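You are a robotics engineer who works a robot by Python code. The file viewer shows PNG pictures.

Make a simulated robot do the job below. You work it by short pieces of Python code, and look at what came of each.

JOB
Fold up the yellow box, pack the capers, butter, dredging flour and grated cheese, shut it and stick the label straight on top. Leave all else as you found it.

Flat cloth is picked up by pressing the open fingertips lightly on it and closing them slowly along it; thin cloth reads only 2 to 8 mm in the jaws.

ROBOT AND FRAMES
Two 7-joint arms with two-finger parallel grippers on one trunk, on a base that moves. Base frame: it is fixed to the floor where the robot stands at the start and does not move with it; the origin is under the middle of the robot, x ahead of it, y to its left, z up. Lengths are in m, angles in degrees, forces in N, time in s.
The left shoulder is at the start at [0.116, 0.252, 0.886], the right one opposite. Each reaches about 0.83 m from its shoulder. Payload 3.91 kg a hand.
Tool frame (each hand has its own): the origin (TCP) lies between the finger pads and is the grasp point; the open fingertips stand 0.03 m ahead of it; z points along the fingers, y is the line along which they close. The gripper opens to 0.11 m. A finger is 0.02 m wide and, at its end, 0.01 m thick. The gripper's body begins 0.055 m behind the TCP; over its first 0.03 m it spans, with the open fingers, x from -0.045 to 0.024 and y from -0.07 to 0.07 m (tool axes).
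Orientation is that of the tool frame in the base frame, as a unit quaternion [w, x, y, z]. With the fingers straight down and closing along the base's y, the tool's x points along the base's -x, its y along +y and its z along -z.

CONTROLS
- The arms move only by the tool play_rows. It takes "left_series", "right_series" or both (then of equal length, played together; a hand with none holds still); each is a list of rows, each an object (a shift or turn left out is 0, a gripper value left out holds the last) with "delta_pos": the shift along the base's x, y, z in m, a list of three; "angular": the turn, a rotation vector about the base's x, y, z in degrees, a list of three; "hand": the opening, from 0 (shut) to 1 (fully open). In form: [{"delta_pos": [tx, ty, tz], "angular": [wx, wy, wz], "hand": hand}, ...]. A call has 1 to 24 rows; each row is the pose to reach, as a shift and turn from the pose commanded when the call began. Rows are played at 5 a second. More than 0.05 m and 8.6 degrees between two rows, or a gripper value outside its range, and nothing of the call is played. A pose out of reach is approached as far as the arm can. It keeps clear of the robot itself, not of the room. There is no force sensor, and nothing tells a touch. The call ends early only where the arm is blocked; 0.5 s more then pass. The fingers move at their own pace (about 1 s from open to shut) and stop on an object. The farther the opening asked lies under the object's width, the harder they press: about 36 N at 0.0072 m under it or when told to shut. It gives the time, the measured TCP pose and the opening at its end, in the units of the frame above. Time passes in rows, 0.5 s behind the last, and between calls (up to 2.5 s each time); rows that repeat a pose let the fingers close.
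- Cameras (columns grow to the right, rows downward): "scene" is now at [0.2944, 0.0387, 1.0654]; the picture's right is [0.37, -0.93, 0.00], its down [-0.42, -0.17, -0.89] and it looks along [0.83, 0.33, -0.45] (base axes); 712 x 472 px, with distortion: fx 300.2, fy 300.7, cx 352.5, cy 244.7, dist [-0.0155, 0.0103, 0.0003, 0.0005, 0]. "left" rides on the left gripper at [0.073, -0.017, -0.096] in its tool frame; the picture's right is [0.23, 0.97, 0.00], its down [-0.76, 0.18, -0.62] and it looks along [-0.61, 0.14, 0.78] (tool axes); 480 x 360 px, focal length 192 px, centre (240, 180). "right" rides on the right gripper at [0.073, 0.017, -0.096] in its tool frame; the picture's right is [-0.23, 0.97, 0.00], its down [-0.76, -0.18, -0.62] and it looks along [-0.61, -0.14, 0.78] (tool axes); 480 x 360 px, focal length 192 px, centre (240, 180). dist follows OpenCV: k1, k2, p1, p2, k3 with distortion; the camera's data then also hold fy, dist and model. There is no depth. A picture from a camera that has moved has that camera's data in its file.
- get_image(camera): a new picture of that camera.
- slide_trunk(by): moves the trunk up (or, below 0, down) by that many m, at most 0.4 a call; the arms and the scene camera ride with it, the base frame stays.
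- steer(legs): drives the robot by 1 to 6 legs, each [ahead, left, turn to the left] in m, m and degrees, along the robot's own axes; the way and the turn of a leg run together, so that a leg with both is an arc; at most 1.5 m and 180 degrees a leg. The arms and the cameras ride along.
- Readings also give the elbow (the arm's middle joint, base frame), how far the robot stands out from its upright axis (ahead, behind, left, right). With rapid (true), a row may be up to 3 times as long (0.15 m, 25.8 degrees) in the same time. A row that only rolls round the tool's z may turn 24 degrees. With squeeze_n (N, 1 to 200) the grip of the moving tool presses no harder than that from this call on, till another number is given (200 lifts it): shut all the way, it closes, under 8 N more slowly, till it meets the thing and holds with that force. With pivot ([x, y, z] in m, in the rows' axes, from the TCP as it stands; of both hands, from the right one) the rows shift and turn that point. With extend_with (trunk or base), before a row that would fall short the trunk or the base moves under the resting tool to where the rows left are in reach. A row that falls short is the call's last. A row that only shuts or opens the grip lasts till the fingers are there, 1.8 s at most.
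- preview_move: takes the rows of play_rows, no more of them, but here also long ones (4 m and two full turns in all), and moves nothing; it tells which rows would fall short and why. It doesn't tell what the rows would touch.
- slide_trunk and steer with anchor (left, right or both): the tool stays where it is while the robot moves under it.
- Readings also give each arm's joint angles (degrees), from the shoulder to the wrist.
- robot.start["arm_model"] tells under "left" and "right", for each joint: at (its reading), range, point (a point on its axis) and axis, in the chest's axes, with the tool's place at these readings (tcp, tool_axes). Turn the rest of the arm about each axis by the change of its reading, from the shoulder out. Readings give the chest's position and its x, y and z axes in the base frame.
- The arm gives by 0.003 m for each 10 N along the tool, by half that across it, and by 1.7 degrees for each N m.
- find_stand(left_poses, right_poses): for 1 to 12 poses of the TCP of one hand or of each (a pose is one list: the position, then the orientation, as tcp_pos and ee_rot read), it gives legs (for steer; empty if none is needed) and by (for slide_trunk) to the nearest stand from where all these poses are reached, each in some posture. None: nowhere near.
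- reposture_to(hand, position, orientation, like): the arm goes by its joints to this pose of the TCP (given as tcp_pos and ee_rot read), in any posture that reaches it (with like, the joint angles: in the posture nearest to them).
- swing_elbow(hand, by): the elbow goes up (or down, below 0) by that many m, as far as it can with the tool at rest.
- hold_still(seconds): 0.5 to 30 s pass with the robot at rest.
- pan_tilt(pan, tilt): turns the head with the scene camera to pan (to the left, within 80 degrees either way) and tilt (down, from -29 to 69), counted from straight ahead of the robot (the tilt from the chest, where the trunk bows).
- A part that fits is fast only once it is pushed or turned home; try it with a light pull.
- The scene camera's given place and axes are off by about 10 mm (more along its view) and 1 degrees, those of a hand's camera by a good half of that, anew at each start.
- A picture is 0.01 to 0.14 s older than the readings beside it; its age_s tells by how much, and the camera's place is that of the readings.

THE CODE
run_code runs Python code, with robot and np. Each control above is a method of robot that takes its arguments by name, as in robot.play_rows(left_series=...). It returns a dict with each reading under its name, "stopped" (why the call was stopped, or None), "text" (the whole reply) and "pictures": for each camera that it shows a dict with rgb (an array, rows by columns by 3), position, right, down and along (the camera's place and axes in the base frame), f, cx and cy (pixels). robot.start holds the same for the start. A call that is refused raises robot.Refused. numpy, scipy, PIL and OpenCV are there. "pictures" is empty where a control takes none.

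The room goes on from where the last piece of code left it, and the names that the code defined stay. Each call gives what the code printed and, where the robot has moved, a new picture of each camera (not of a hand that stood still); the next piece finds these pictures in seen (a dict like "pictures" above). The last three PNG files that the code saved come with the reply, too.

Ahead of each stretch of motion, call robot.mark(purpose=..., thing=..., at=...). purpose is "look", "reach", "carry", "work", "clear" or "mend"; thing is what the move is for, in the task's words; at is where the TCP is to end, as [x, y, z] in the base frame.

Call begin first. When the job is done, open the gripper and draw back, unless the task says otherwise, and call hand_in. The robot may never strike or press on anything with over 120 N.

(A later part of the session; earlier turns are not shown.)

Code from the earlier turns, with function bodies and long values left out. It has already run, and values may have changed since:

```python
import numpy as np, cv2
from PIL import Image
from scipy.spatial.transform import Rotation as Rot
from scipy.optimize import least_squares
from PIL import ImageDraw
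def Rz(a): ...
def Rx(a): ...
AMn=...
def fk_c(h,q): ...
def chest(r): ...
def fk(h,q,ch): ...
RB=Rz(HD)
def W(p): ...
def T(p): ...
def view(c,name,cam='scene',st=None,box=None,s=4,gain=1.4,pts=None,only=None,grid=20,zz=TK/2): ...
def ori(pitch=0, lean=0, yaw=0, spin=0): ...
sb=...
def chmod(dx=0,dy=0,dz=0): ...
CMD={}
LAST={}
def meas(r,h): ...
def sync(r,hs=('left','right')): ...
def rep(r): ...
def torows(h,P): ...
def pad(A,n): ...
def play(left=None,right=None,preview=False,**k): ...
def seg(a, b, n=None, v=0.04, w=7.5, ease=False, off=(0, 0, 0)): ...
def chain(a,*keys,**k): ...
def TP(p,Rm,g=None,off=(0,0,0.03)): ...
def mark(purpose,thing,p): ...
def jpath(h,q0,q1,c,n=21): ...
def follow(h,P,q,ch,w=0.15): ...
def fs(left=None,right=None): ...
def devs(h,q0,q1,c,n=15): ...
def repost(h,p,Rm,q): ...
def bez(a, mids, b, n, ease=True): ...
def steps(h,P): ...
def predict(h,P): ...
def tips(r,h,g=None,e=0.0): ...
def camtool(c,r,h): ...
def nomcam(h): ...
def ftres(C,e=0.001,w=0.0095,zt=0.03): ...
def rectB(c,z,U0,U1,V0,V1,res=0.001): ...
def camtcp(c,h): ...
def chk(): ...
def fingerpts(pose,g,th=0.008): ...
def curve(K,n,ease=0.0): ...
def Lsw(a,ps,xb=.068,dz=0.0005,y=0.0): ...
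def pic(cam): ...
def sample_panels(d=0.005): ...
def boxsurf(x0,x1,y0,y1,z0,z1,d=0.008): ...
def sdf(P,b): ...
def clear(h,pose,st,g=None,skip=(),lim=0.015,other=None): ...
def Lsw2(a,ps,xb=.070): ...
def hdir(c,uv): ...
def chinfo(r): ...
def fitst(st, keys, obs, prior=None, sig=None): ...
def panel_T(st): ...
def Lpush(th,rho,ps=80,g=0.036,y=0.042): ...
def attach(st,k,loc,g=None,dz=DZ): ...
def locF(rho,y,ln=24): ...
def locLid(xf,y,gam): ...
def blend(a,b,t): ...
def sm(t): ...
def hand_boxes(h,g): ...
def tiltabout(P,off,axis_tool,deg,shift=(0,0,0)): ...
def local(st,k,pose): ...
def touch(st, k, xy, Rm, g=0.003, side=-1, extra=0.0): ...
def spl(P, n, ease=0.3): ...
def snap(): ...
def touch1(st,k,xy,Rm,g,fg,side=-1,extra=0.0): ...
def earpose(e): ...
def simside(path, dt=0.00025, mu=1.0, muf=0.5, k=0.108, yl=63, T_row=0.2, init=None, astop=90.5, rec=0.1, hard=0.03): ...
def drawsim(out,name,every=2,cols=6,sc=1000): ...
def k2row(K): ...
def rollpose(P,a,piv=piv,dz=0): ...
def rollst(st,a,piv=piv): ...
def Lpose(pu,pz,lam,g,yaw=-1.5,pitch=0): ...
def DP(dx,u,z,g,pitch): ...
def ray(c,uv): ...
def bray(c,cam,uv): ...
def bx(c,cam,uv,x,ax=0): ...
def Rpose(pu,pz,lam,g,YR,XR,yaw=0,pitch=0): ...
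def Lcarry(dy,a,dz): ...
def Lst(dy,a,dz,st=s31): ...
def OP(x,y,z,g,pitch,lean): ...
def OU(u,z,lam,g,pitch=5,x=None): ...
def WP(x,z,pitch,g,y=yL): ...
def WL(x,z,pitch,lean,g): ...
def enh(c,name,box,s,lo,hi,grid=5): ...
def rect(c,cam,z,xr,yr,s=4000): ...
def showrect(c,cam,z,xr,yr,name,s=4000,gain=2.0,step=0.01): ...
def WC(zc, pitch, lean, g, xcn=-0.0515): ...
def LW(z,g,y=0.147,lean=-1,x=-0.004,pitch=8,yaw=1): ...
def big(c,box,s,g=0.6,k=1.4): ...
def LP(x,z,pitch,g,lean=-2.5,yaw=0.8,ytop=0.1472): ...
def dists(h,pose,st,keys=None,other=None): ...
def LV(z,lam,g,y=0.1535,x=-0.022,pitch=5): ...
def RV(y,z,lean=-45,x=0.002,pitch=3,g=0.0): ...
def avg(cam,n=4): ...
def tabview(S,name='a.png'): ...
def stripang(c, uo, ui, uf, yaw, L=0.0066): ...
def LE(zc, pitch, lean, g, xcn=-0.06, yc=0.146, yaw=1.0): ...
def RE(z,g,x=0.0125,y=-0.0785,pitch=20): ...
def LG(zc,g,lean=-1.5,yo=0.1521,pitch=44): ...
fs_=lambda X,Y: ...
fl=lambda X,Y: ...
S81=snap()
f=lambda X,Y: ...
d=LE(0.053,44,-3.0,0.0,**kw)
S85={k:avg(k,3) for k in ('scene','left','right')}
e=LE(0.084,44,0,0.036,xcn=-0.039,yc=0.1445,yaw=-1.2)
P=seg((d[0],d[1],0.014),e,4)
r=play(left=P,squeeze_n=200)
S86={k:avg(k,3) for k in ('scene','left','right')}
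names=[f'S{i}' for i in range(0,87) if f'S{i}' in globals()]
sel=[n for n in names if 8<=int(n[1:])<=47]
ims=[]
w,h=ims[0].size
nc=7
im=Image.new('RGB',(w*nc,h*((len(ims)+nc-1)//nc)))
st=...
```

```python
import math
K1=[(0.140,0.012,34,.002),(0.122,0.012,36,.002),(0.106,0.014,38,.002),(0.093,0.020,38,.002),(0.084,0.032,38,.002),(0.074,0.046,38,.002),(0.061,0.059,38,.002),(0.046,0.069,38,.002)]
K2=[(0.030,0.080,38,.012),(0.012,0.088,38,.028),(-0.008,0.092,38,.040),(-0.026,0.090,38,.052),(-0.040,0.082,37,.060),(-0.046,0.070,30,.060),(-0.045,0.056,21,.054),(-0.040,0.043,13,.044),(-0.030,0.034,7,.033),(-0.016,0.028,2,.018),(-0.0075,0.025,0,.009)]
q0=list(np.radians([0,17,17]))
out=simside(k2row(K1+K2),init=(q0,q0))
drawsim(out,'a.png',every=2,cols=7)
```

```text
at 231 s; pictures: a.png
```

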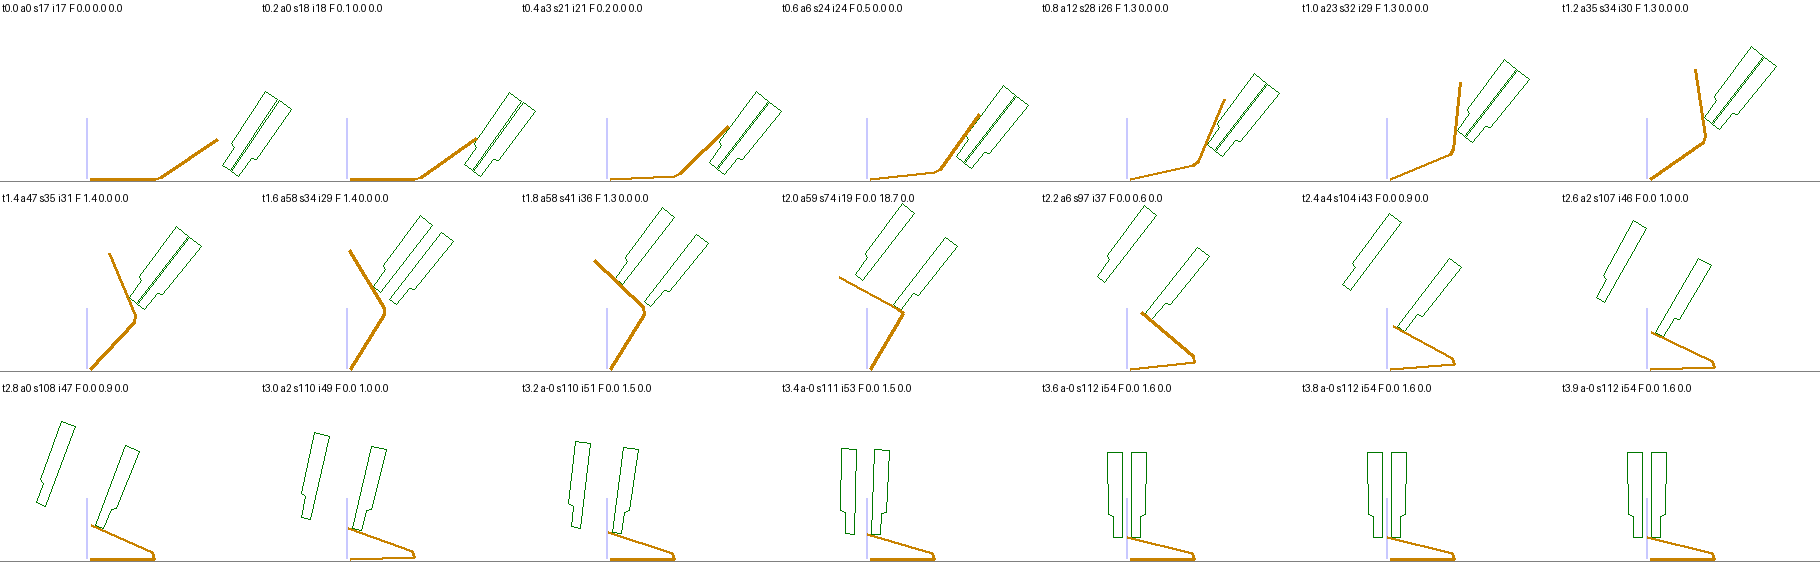

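```python
def o2row(K):
    out=[]
    for pu,pz,lam,g in K:
        l=np.radians(lam);ez=np.array([-np.sin(l),-np.cos(l)]);ey=np.array([np.cos(l),-np.sin(l)])
        c=np.array([pu,pz])-ey*g/2-ez*0.03;out.append((c[0],c[1],lam,g))
    return np.array(out)
K1=[(0.142,0.011,34,.002),(0.124,0.011,37,.002),(0.108,0.013,40,.002),(0.095,0.019,42,.002),(0.085,0.027,42,.002),(0.074,0.033,42,.002),(0.062,0.038,42,.002),(0.050,0.042,42,.002),(0.038,0.045,42,.002)]
K2=[(0.037,0.045,42,.016),(0.035,0.045,42,.031),(0.026,0.048,42,.044),(0.013,0.051,41,.055),(0.003,0.052,38,.061),(0.002,0.048,31,.058),(0.002,0.044,24,.054),(0.002,0.039,18,.049),(0.002,0.034,13,.044),(0.002,0.030,9,.036),(0.002,0.027,4,.022),(0.002,0.025,0,.009)]
out=simside(o2row(K1+K2),init=(q0,q0))
drawsim(out,'a.png',every=2,cols=7)
out=simside(o2row(K1+K2),init=(q0,q0),mu=1.5)
drawsim(out,'b.png',every=2,cols=7)
```

```text
at 231 s; pictures: a.png, b.png
```

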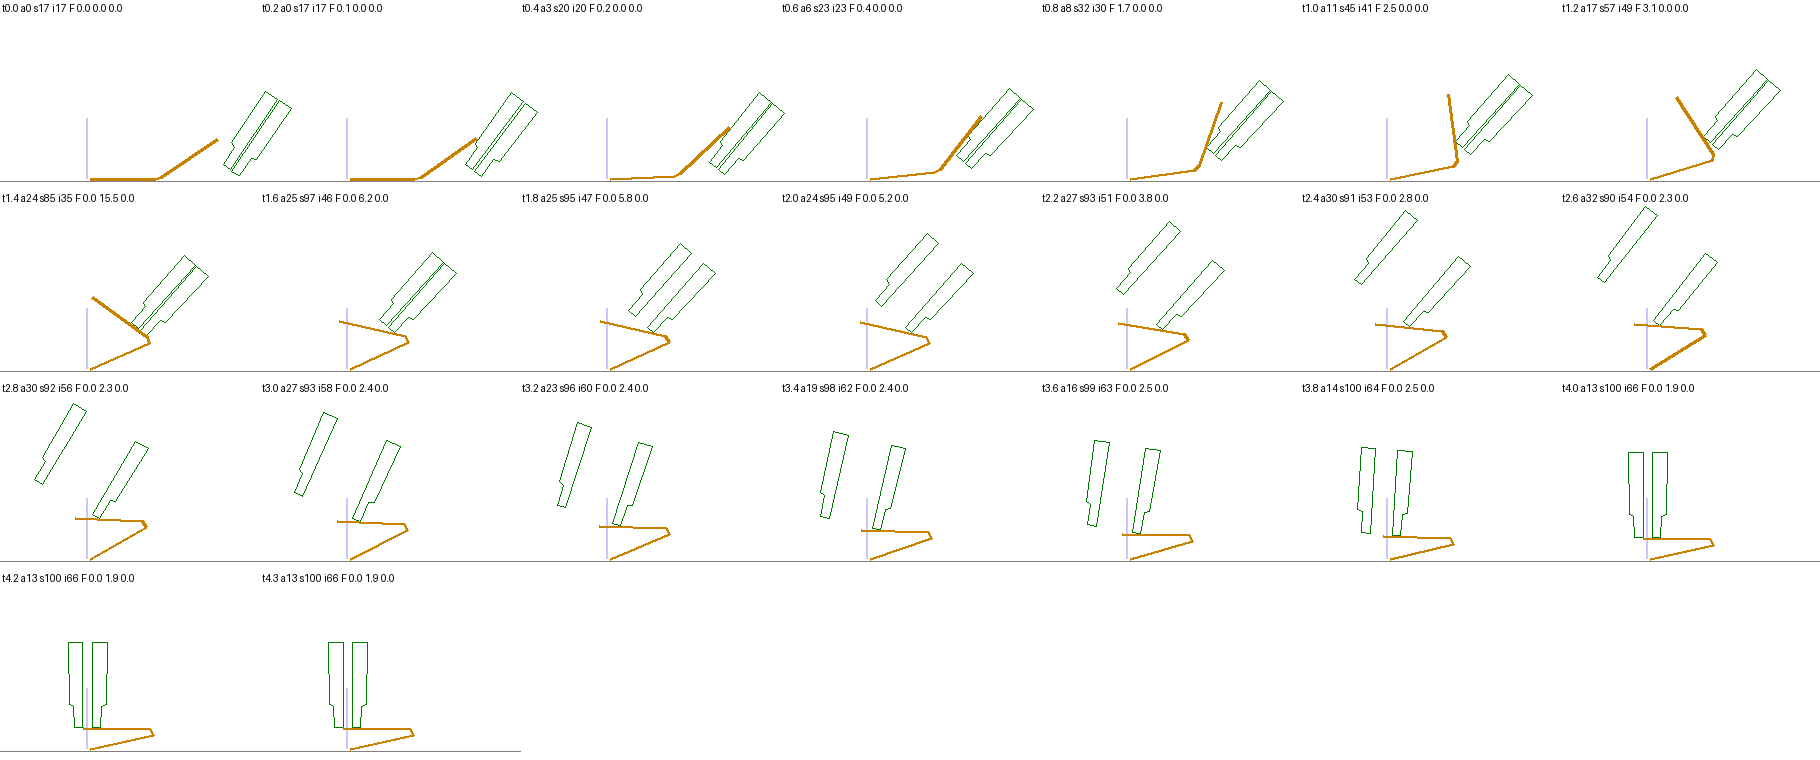

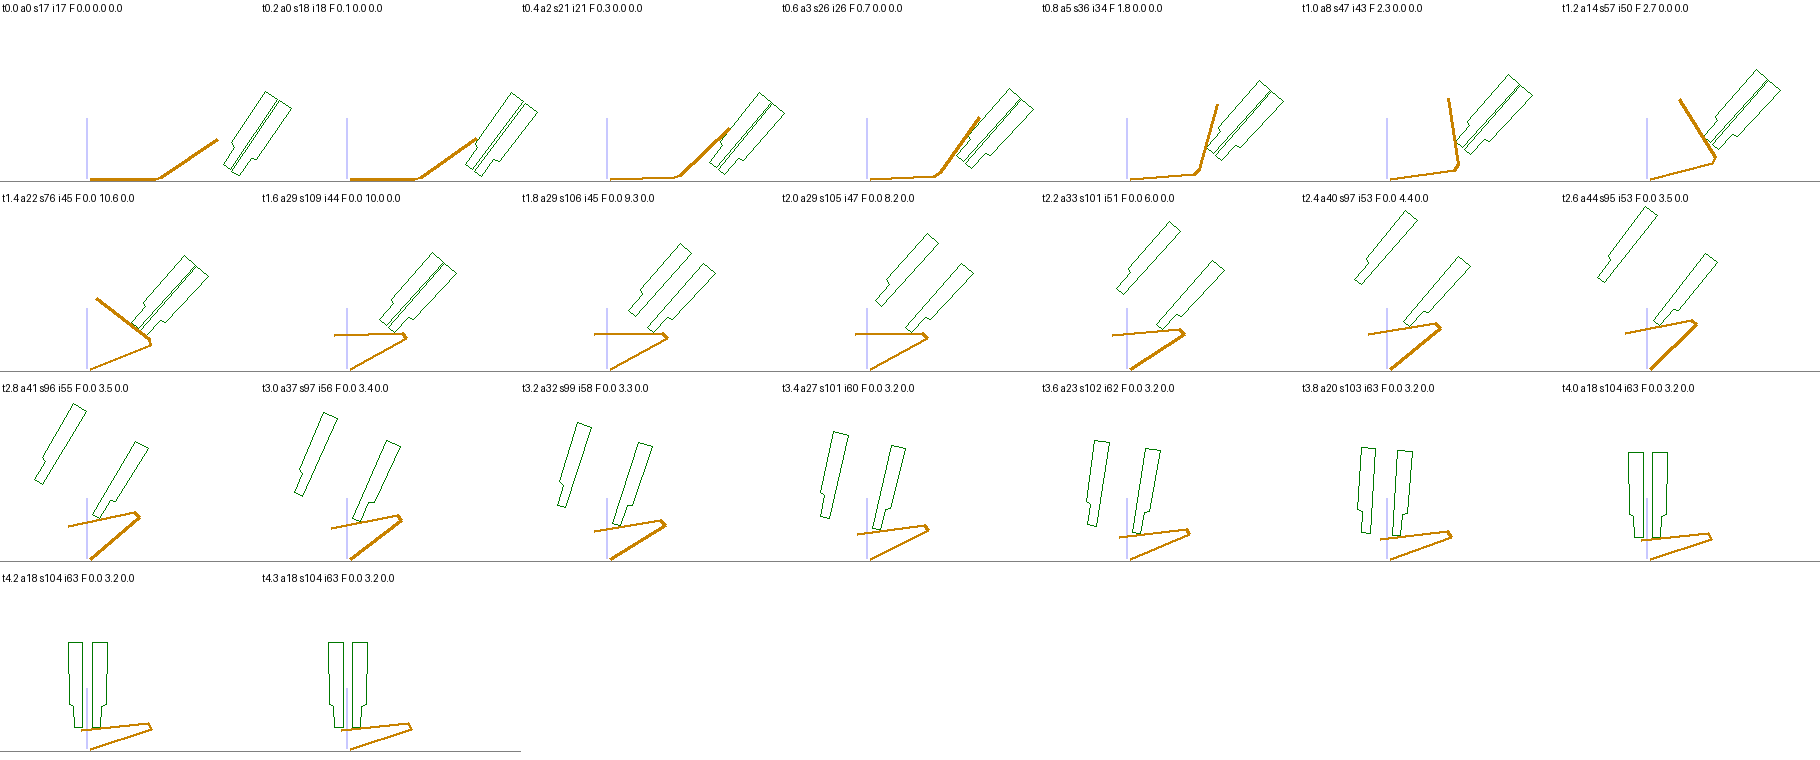

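```python
K1=[(0.140,0.012,32,.002),(0.122,0.012,34,.002),(0.108,0.015,36,.002),(0.098,0.025,37,.002),(0.089,0.040,38,.002),(0.077,0.056,38,.003),(0.062,0.070,39,.010),(0.046,0.080,40,.022)]
K2=[(0.030,0.087,41,.040),(0.013,0.092,42,.058),(-0.007,0.094,42,.068),(-0.028,0.094,41,.067),(-0.045,0.090,38,.061)]
K3o=[(0.002,0.048,31,.058),(0.002,0.044,24,.054),(0.002,0.039,18,.049),(0.002,0.034,13,.044),(0.002,0.030,9,.036),(0.002,0.027,4,.022),(0.002,0.025,0,.009)]
rows=np.vstack([k2row(K1+K2),o2row(K3o)])
out=simside(rows,init=(q0,q0));drawsim(out,'a.png',every=2,cols=7)
for mu,du,dz,yl in [(1,0,0,63),(0.6,0,0,63),(1.5,0,0,63),(1,0.004,0.003,63),(1,-0.003,-0.004,63),(1,0,0,35),(0.6,-0.003,-0.004,35)]:
    o=simside(rows[:15]+[du,dz,0,0],init=(q0,q0),mu=mu,yl=yl)
    print(mu,du,dz,yl,[ (round(np.degrees(x[1][0])),round(x[2][3][0]*1000)) for x in o[10:31:2]], 'Fmax',round(max(max(x[4]) for x in o),1))
```

```text
1 0 0 63 [(26, 79), (37, 53), (46, 28), (51, 7), (54, -7), (58, -22), (66, -37), (88, -65), (89, -70), (89, -70), (89, -70)] Fmax 6.6
0.6 0 0 63 [(26, 78), (36, 52), (43, 27), (46, 9), (46, -2), (48, -12), (66, -37), (88, -65), (89, -70), (89, -70), (89, -70)] Fmax 4.2
1.5 0 0 63 [(25, 77), (37, 53), (48, 29), (54, 7), (59, -11), (67, -30), (72, -43), (88, -65), (89, -70), (89, -70), (89, -70)] Fmax 10.9
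1 0.004 0.003 63 [(24, 83), (34, 59), (42, 35), (47, 15), (51, 0), (54, -14), (64, -32), (84, -58), (84, -64), (84, -65), (84, -65)] Fmax 6.0
1 -0.003 -0.004 63 [(27, 75), (40, 48), (50, 21), (56, -1), (58, -16), (63, -30), (67, -41), (91, -70), (91, -74), (91, -72), (91, -72)] Fmax 30.3
1 0 0 35 [(26, 79), (38, 53), (49, 29), (58, 7), (66, -13), (74, -34), (84, -54), (90, -67), (89, -71), (89, -70), (89, -70)] Fmax 4.8
0.6 -0.003 -0.004 35 [(27, 75), (40, 48), (52, 22), (61, -1), (67, -21), (78, -42), (84, -58), (91, -70), (92, -74), (92, -73), (92, -73)] Fmax 24.1
at 231 s; pictures: a.png
```

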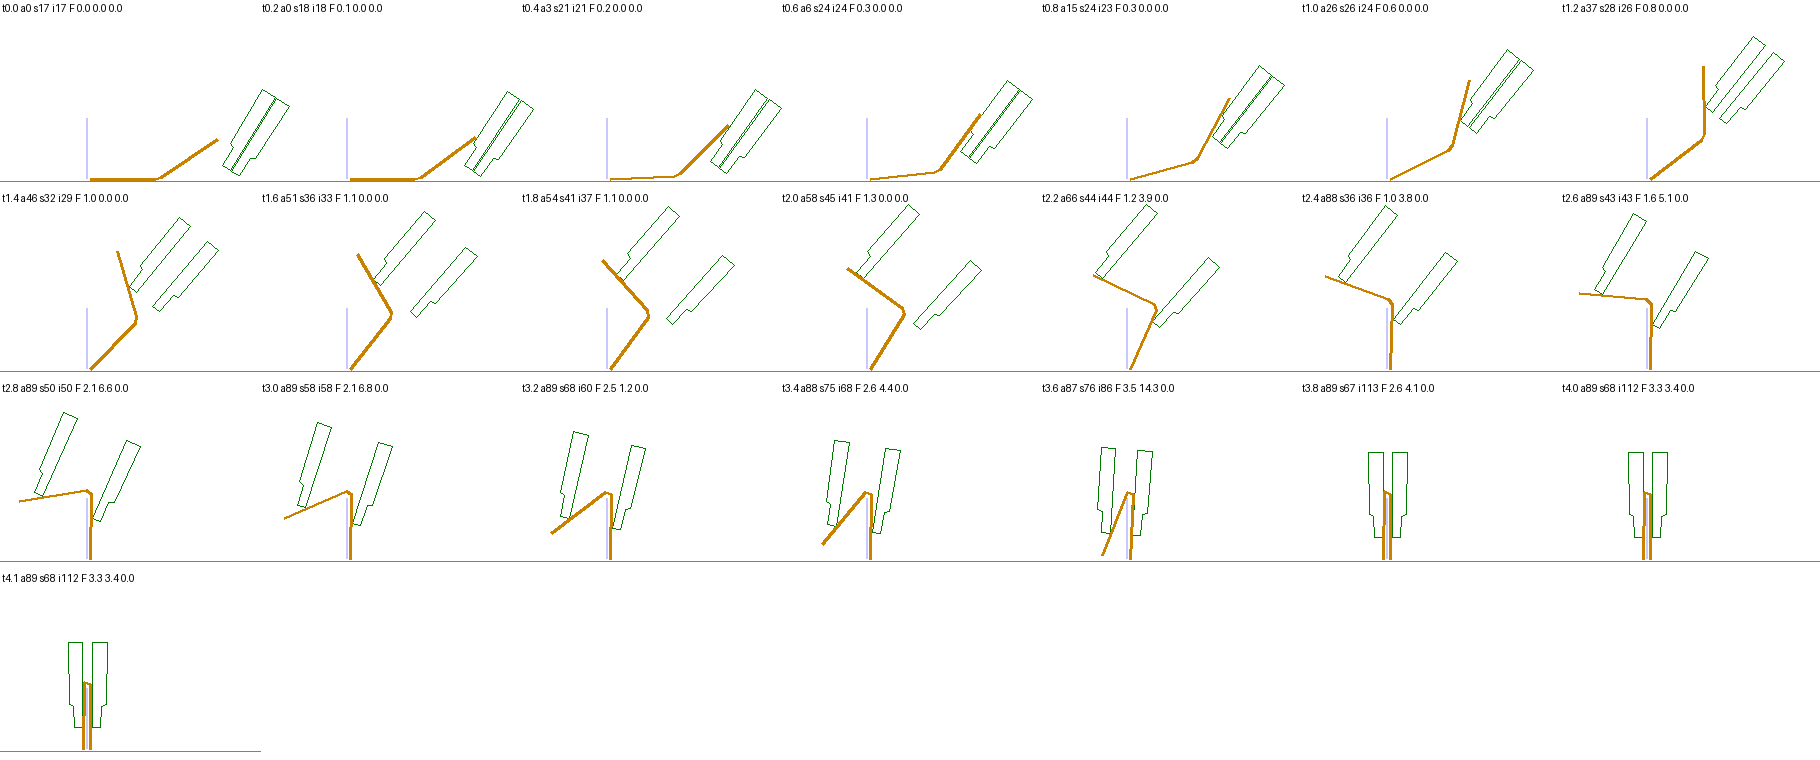

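```python
def boxP(P,st):
    Rm=Rz(st['yaw']);return (Rm@P[0]+[st['x'],st['y'],0],Rm@P[1],P[2])
def LA(y,z,lam,g,pitch,x=-0.0024,st=None): return boxP(TP([x,y,z],ori(pitch,lam,0,0),g,off=(0.0097,g/2+0.0095,0.03)),st or sb)
def RI(pu,pz,lam,g,pitch=5,x=-0.002,st=None): return boxP(TP([x,-0.115-pu,pz],ori(pitch,-lam,0,0),g,off=(0,g/2,0.03)),st or sb)
def RO(pu,pz,lam,g,pitch=5,x=-0.002,st=None): return boxP(TP([x,-0.115-pu,pz],ori(pitch,-lam,0,0),g,off=(0,-g/2,0.03)),st or sb)
sb=dict(st,x=0.008,y=0.031,F=86,B=86,eBR=72,eFR=72,sR=17,iR=17,lid=-7)
L0=(CMD['left'][0],CMD['left'][1],0.036);R0_=(CMD['right'][0],CMD['right'][1],0.003)
Lup=LA(-0.036,0.050,15,0.11,28,x=-0.008)
PL=spl([L0,TP([0.012,0.142,0.072],ori(39,1,-1,0),0.045),TP([0.002,0.105,0.092],ori(34,6,-1,0),0.07),TP([0.003,0.02,0.09],ori(30,12,-1,0),0.10),Lup],11)
PL=[(PL[0][0]*0.5+L0[0]*0.5,L0[1],0.036)]+PL
Rs=RI(0.142,0.014,32,0.002)
PR=spl([R0_,TP([0.010,-0.083,0.030],ori(27,-1,0,0),0.03),TP([0.000,-0.096,0.068],ori(22,-6,0,0),0.034),TP([0.0,-0.15,0.085],ori(14,-16,0,0),0.02),TP([0.004,-0.222,0.062],ori(8,-26,-0.7,0),0.004),Rs],12)
for h,P in (('left',PL),('right',PR)): print(steps(h,P));predict(h,P)
for a_,b_ in zip(PL,PR): print('L',clear('left',a_,sb,other=b_,lim=0.012),'| R',clear('right',b_,sb,lim=0.012))
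Lh=LA(-0.026,0.004,20,0.084,30);Lf=LA(-0.026,0.004,35,0.0,12)
s2=dict(sb,eBR=94,eFR=94)
print('hook',clear('left',Lh,s2),'|',clear('left',Lf,s2))
RR=[RI(*k) for k in K1+K2]+[RO(*k) for k in K3o]
for i,x in enumerate(RR): print(i,clear('right',x,s2,skip=('oR','sR','iR'),other=Lh if i<9 else Lf))
Q,e_,mg,st_=follow('right',PR+RR,np.array(LAST['r']['right_joint angles']),chest(LAST['r']),w=0.05);print(e_,mg.round());print(Q[11::2].round());print([T(fk('right',q,chest(LAST['r']))[2][3]).round(2)[1] for q in Q[11::2]])
```

```text
(np.float64(0.027), np.float64(4.1))
left err 0.0 margin [ 92.  17.  61.  26. 133.  19.  80.] step 5.0 end [ 78.  -6. -85.  88.  31. -82.  92.] elbow end [-0.13  0.29  0.24] y range 0.29 0.45
(np.float64(0.028), np.float64(5.3))
right err 0.0 margin [76. 70. 42. 17. 19. 43.  6.] step 10.0 end [  71.   71.  -79.   97.  -73.   50. -166.] elbow end [-0.28 -0.46  0.33] y range -0.46 -0.37
L iL:f-:11 | R eFR:f-:-6 eBR:f-tip:-4
L  | R eFR:f-tip:-1 eBR:f-tip:1
L  | R eFR:f-tip:9
L oL:f+tip:12 | R 
L sL:f+tip:11 | R 
L  | R 
L  | R 
L  | R 
L  | R 
L  | R 
L  | R iR:f+tip:6
L  | R table:f-tip:7
hook base:f+tip:1 F:rail:11 eFR:f-tip:-4 eBR:f-tip:-3 table:f+tip:4 | base:f+tip:1 table:f+tip:4
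0 table:f-tip:5
1 table:f-tip:5
2 table:f-tip:8
3 
4 
5 
6 
7 OTHER:f+tip:39
8 OTHER:f+tip:27
9 
10 
11 
12 eFR:f-tip:7 eBR:f-tip:8 OTHER:f+tip:34
13 eFR:f-tip:6 eBR:f-tip:7 OTHER:f+:33
14 eFR:f-tip:6 eBR:f-tip:7 OTHER:f+:35
15 eFR:f-tip:6 eBR:f-tip:6 OTHER:f+tip:34
16 eFR:f-tip:6 eBR:f-tip:6 OTHER:rail:32
17 eFR:f-tip:6 eBR:f-tip:6 OTHER:rail:25
18 eFR:f-tip:6 eBR:f-tip:6 OTHER:rail:20
19 eFR:f+tip:-0 eBR:f+tip:-0 OTHER:rail:19
3.0302257199533697e-05 [76. 66. 42. 17. 19. 35.  6.]
[[  71.   71.  -79.   97.  -73.   50. -166.]
 [  66.   69.  -73.   98.  -74.   50. -164.]
 [  62.   68.  -67.  100.  -75.   51. -162.]
 [  62.   68.  -63.  104.  -77.   53. -156.]
 [  61.   67.  -60.  107.  -78.   54. -152.]
 [  59.   64.  -58.  107.  -79.   53. -151.]
 [  61.   60.  -60.  109.  -86.   54. -142.]
 [  68.   55.  -66.  112. -100.   60. -128.]
 [  75.   50.  -74.  112. -110.   69. -118.]
 [  80.   46.  -82.  111. -114.   75. -113.]
 [  86.   43.  -89.  109. -116.   80. -109.]]
[np.float64(-0.46), np.float64(-0.45), np.float64(-0.45), np.float64(-0.45), np.float64(-0.45), np.float64(-0.44), np.float64(-0.43), np.float64(-0.41), np.float64(-0.39), np.float64(-0.37), np.float64(-0.35)]
at 231 s; pictures: none, as the robot has not moved
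```

```python
ch=chest(LAST['r']);qR=np.array(LAST['r']['right_joint angles'])
def RP(zc,pitch,lean,g,xcn=-0.047,yc=-0.1115,st=None):
    # right rail press, box frame; lean>0 wrist to the left (inward)
    Rm=ori(pitch,0,0,0);p=np.array([xcn,0,zc])-Rm@[0.022,0,-0.055];pv=np.array([0,0,0.069]);Rl=Rx(-lean)
    p=pv+Rl@(p-pv);return boxP((p+[0,yc,0],Rl@Rm,g),st or sb)
for pt in (5,12,18):
    RR=[RI(*k,pitch=pt) for k in K1+K2]+[RO(*k,pitch=pt) for k in K3o]
    PP=PR[:-3]+seg(PR[-4],RR[0],4)+RR+seg(RR[-1],RP(0.074,43,3,0.01),8)
    Q,e_,mg,st_=follow('right',PP,qR,ch,w=0.05);print(pt,e_,mg.round(),Q[13].round(),Q[-1].round(),min(T(fk('right',q,ch)[2][3])[1] for q in Q).round(3),T(fk('right',Q[-1],ch)[2][3]).round(2))
r=play(right=PR,preview=True)
```

```text
5 0.013334753856314364 [76. 66. 34. 17.  0. 35.  7.] [  68.   71.  -74.   97.  -75.   51. -165.] [  91.   43. -113.  122. -164.   77.  -77.] -0.465 [-0.14 -0.35  0.31]
12 0.013389099328092164 [76. 66. 34. 17.  0. 37. 10.] [  67.   74.  -77.  102.  -79.   41. -161.] [  91.   43. -113.  122. -164.   77.  -77.] -0.465 [-0.14 -0.35  0.31]
18 0.013439365682892349 [76. 66. 34. 17.  0. 37. 15.] [  67.   76.  -80.  106.  -84.   32. -157.] [  91.   43. -113.  122. -164.   77.  -77.] -0.468 [-0.14 -0.35  0.31]
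every row is in reach
at 231 s; pictures: scene
```

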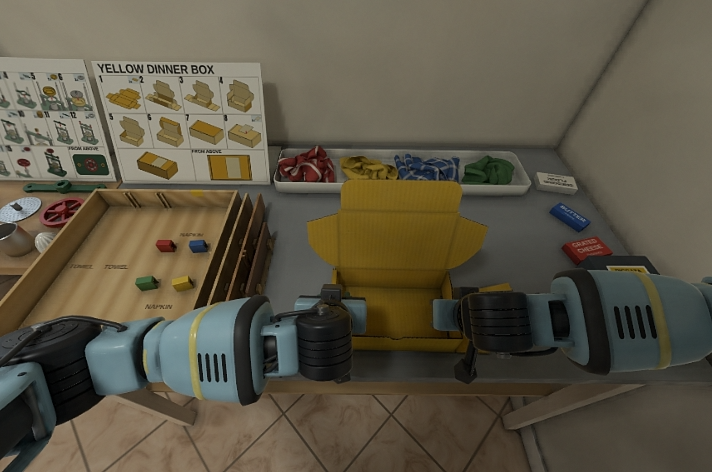

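```python
def scan(h,P,q,ch,j=2,vals=range(-147,-20,10)):
    out=[]
    m=AMn[h];pc=ch[1].T@(W(P[0])-ch[0]);Rc=ch[1].T@RB@P[1]
    for v in vals:
        def res(x):
            qq=np.insert(x,j,v);t,Rt,_,_=fk_c(h,qq);return np.r_[pc-t,0.3*Rot.from_matrix(Rc@Rt.T).as_rotvec()]
        so=least_squares(res,np.delete(q,j));qq=np.insert(so.x,j,v)
        if np.linalg.norm(so.fun)<1e-3: print(qq.round(),T(fk(h,qq,ch)[2][3]).round(2))
for pt in (38,43):
    print('pitch',pt);scan('right',RP(0.068,pt,3,0.01),qR,ch)
print('other family');scan('right',RP(0.068,43,3,0.01),qR+[0,0,0,0,180,-142,180],ch)
print('start other family');scan('right',RI(*K1[1]),np.array([68,71,-74,97,105,-51,15.]),ch)
```

```text
pitch 38
[ 118.   24. -147.  121. -156.   63.  -48.] [-0.08 -0.26  0.43]
[ 111.   32. -137.  121. -157.   67.  -59.] [-0.1  -0.3   0.39]
[ 103.   38. -127.  121. -158.   71.  -68.] [-0.11 -0.33  0.36]
[  95.   41. -117.  121. -159.   74.  -76.] [-0.13 -0.35  0.33]
[  87.   44. -107.  121. -161.   76.  -83.] [-0.15 -0.36  0.3 ]
[  78.   45.  -97.  121. -163.   78.  -89.] [-0.17 -0.36  0.27]
[  70.   45.  -87.  121. -165.   80.  -96.] [-0.19 -0.36  0.24]
[  61.   45.  -77.  121. -167.   82. -102.] [-0.21 -0.36  0.22]
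[  53.   43.  -67.  121. -170.   83. -109.] [-0.23 -0.35  0.19]
[  45.   39.  -57.  121. -173.   84. -116.] [-0.26 -0.34  0.16]
[  37.   34.  -47.  121. -176.   85. -125.] [-0.28 -0.32  0.14]
[  29.   27.  -37.  121. -180.   85. -135.] [-0.31 -0.29  0.11]
[  23.   18.  -27.  121. -185.   85. -147.] [-0.34 -0.24  0.09]
pitch 43
[ 117.   24. -147.  122. -161.   68.  -46.] [-0.08 -0.26  0.42]
[ 110.   32. -137.  122. -163.   72.  -57.] [-0.1  -0.3   0.38]
[ 102.   38. -127.  122. -164.   74.  -66.] [-0.12 -0.33  0.35]
[  94.   42. -117.  122. -166.   76.  -74.] [-0.14 -0.35  0.32]
[  85.   44. -107.  122. -168.   78.  -81.] [-0.16 -0.36  0.29]
[  77.   45.  -97.  122. -170.   79.  -88.] [-0.18 -0.36  0.26]
[  68.   46.  -87.  122. -172.   80.  -94.] [-0.2  -0.37  0.24]
[  60.   45.  -77.  122. -174.   81. -101.] [-0.22 -0.36  0.21]
[  51.   43.  -67.  122. -176.   81. -108.] [-0.24 -0.36  0.19]
[  43.   40.  -57.  122. -179.   82. -115.] [-0.26 -0.34  0.16]
[  35.   35.  -47.  122. -182.   82. -124.] [-0.29 -0.32  0.13]
[  27.   27.  -37.  122. -185.   81. -134.] [-0.32 -0.29  0.11]
[  21.   18.  -27.  122. -189.   80. -147.] [-0.36 -0.24  0.08]
other family
[ 117.   24. -147.  122.   19.  -68.  134.] [-0.08 -0.26  0.42]
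[ 110.   32. -137.  122.   17.  -72.  123.] [-0.1  -0.3   0.38]
[ 102.   38. -127.  122.   16.  -74.  114.] [-0.12 -0.33  0.35]
[  94.   42. -117.  122.   14.  -76.  106.] [-0.14 -0.35  0.32]
[  85.   44. -107.  122.   12.  -78.   99.] [-0.16 -0.36  0.29]
[ 77.  45. -97. 122.  10. -79.  92.] [-0.18 -0.36  0.26]
[ 68.  46. -87. 122.   8. -80.  86.] [-0.2  -0.37  0.24]
[ 60.  45. -77. 122.   6. -81.  79.] [-0.22 -0.36  0.21]
[ 51.  43. -67. 122.   4. -81.  72.] [-0.24 -0.36  0.19]
[ 43.  40. -57. 122.   1. -82.  65.] [-0.26 -0.34  0.16]
[ 35.  35. -47. 122.  -2. -82.  56.] [-0.29 -0.32  0.13]
[ 27.  27. -37. 122.  -5. -81.  46.] [-0.32 -0.29  0.11]
[ 21.  18. -27. 122.  -9. -80.  33.] [-0.36 -0.24  0.08]
start other family
[ 121.   60. -147.   98.  146.  -28.   -8.] [-0.2  -0.43  0.42]
[ 115.   64. -137.   98.  135.  -32.   -0.] [-0.22 -0.44  0.4 ]
[ 108.   66. -127.   98.  127.  -35.    5.] [-0.23 -0.45  0.38]
[ 101.   68. -117.   98.  122.  -38.    8.] [-0.24 -0.45  0.37]
[  93.   69. -107.   98.  117.  -41.   11.] [-0.25 -0.45  0.36]
[ 85.  70. -97.  98. 113. -43.  13.] [-0.26 -0.45  0.34]
[ 77.  70. -87.  98. 110. -46.  14.] [-0.26 -0.45  0.33]
[ 69.  70. -77.  98. 107. -49.  15.] [-0.27 -0.45  0.32]
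[ 61.  69. -67.  98. 104. -52.  16.] [-0.28 -0.45  0.3 ]
[ 54.  67. -57.  98. 100. -55.  17.] [-0.29 -0.45  0.29]
[ 47.  65. -47.  98.  97. -59.  18.] [-0.29 -0.44  0.27]
[ 40.  62. -37.  98.  93. -64.  19.] [-0.3  -0.44  0.25]
[ 35.  57. -27.  98.  88. -70.  19.] [-0.31 -0.42  0.23]
at 231 s; pictures: none, as the robot has not moved
```

```python
Rs=RI(0.142,0.017,32,0.002,pitch=10)
PR=spl([R0_,TP([0.010,-0.083,0.030],ori(27,-1,0,0),0.03),TP([0.000,-0.096,0.068],ori(23,-6,0,0),0.034),TP([0.0,-0.15,0.085],ori(17,-16,0,0),0.02),TP([0.004,-0.224,0.064],ori(12,-26,-0.7,0),0.004),Rs],11)
PR=[(R0_[0],R0_[1],0.02)]+PR
print(steps('right',PR),steps('left',PL))
mark('reach','yellow box: right ears (left hand) and right side wall (right hand)',Rs[0])
r=play(left=PL,right=PR,squeeze_n=200)
S87={k:avg(k,3) for k in ('scene','left','right')}
view(S87['scene'],'a.png','scene',sb,(290,170,570,390),4.5,1.4)
view(S87['left'],'b.png','left',sb,None,2.4,1.6)
view(S87['right'],'c.png','right',sb,None,2.4,1.6)
```

```text
(np.float64(0.032), np.float64(5.2)) (np.float64(0.027), np.float64(4.1))
t 234.5 stopped None
  left tcp [-0.01   -0.0581  0.0928] tip [ 0.0041 -0.0645  0.0671] err mm [-3.4  1.  -3.9] deg [ 1.  -0.1  0.8] gap 0.11 
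     q [71.1, -7.7, -78.7, 87.8, 23.7, -86.5, 87.0] elbow [-0.15  0.28  0.21]
  right tcp [ 0.0018 -0.2419  0.0421] tip [ 0.0071 -0.2265  0.0169] err mm [4.3 0.5 0.6] deg [-0.2  0.5 -0.4] gap 0.0035 
     q [89.5, 73.3, -102.3, 100.6, -69.6, 38.5, -165.1] elbow [-0.27 -0.46  0.36]
at 235 s; pictures: scene, right, left, a.png, b.png, c.png
```

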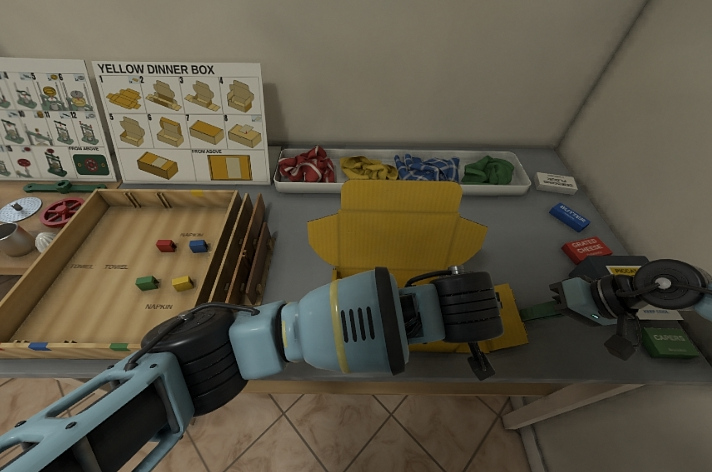

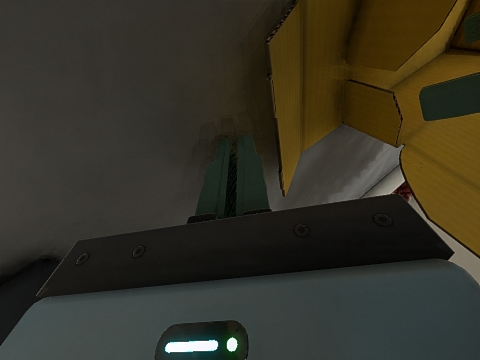

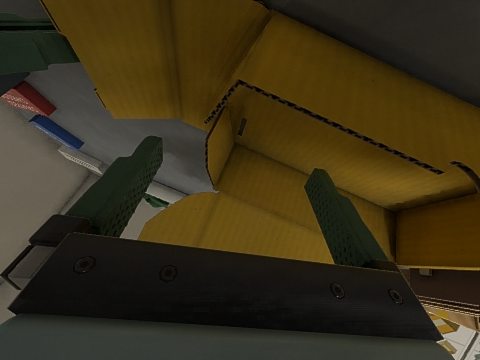

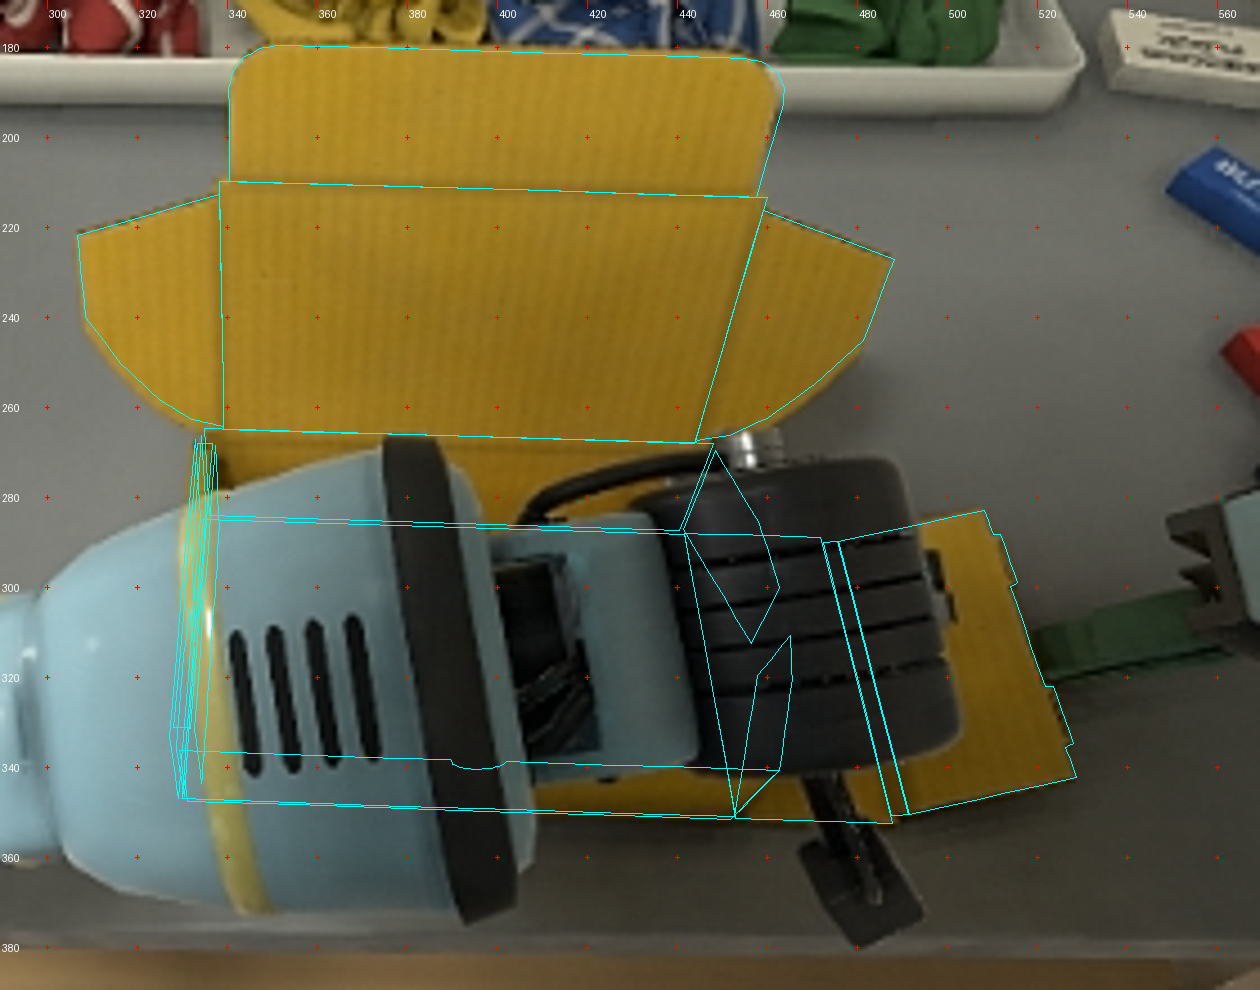

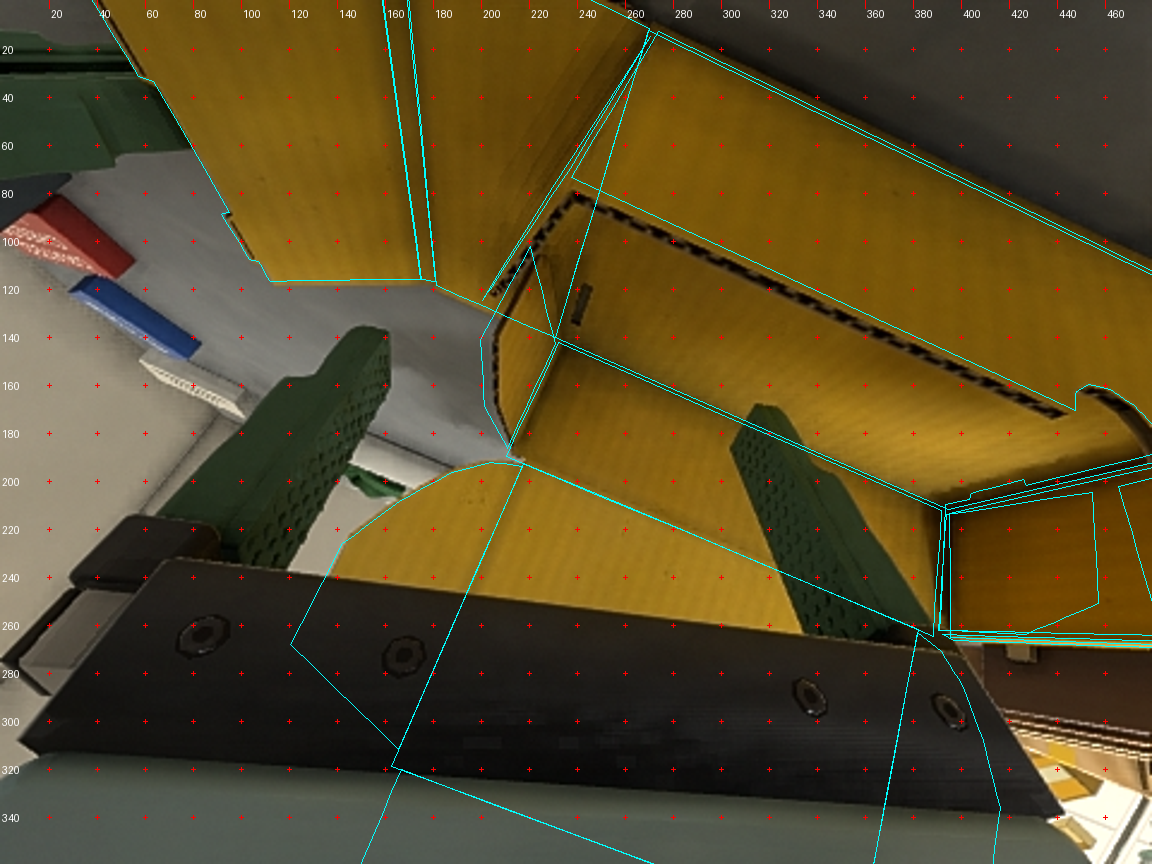

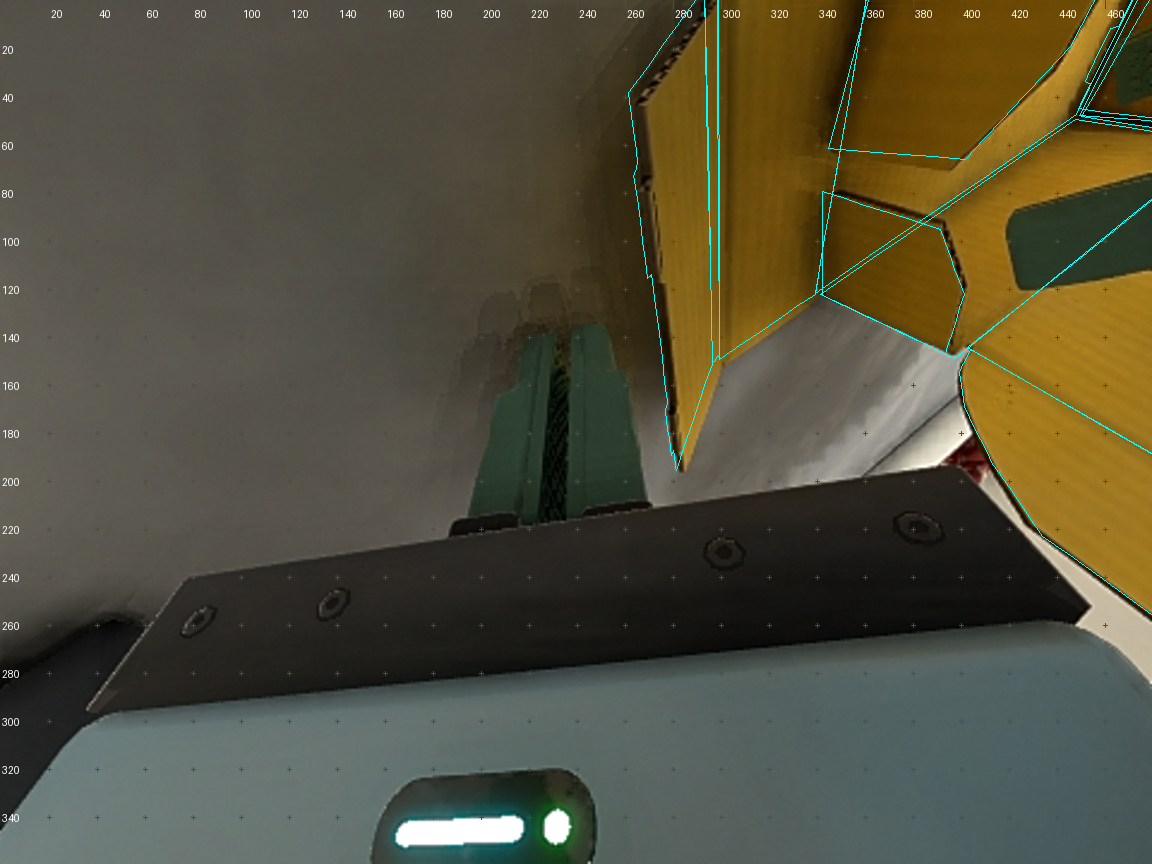

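```python
sb.update(F=89,B=86.5,eBR=77,eFR=75,x=0.0085,y=0.0315)
Lc=(CMD['left'][0],CMD['left'][1],0.11)
l1=LA(-0.036,0.024,16,0.11,29,x=0.000);l2=LA(-0.030,0.010,18,0.102,30,x=0.0016);l3=LA(-0.0265,0.005,20,0.090,30,x=0.0016);Lh=LA(-0.026,0.004,20,0.082,30,x=0.0016)
P=[seg(Lc,l1,2)[0],l1,l2,l3,Lh]
for x in P: print(clear('left',x,sb,lim=0.012))
mark('work','yellow box: hold the floor and the right ears in',Lh[0])
r=play(left=P)
S88={k:avg(k,3) for k in ('scene','left','right')}
s2=dict(sb,eBR=95,eFR=95)
view(S88['left'],'b.png','left',s2,None,2.4,1.6)
view(S88['right'],'c.png','right',s2,(240,0,480,180),4.5,1.6)
big(S87['left'],(360,170,480,290),8,0.6,1.6).save('a.png')
```

```text
base:f+tip:7 eFR:f-tip:3 eBR:f-tip:3 table:f+tip:10
base:f+tip:3 eFR:f-tip:4 eBR:f-tip:-1 table:f+tip:5
base:f+tip:2 F:rail:11 eFR:f-:9 eBR:f-tip:7 table:f+tip:4
t 235.8 stopped None
  left tcp [ 0.0018 -0.031   0.0495] tip [ 0.0168 -0.0397  0.025 ] err mm [-1.   0.4 -0.7] deg [ 0.5 -0.2  0.6] gap 0.0819 
     q [66.9, -0.6, -80.4, 89.8, 19.3, -75.7, 88.9] elbow [-0.16  0.33  0.18]
  right tcp [ 0.0016 -0.2422  0.0418] tip [ 0.0069 -0.2267  0.0166] err mm [4.1 0.2 0.3] deg [-0.2  0.5 -0.4] gap 0.0035 
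     q [89.5, 73.4, -102.3, 100.7, -69.7, 38.5, -165.1] elbow [-0.27 -0.46  0.36]
at 236 s; pictures: scene, left, b.png, c.png, a.png
```

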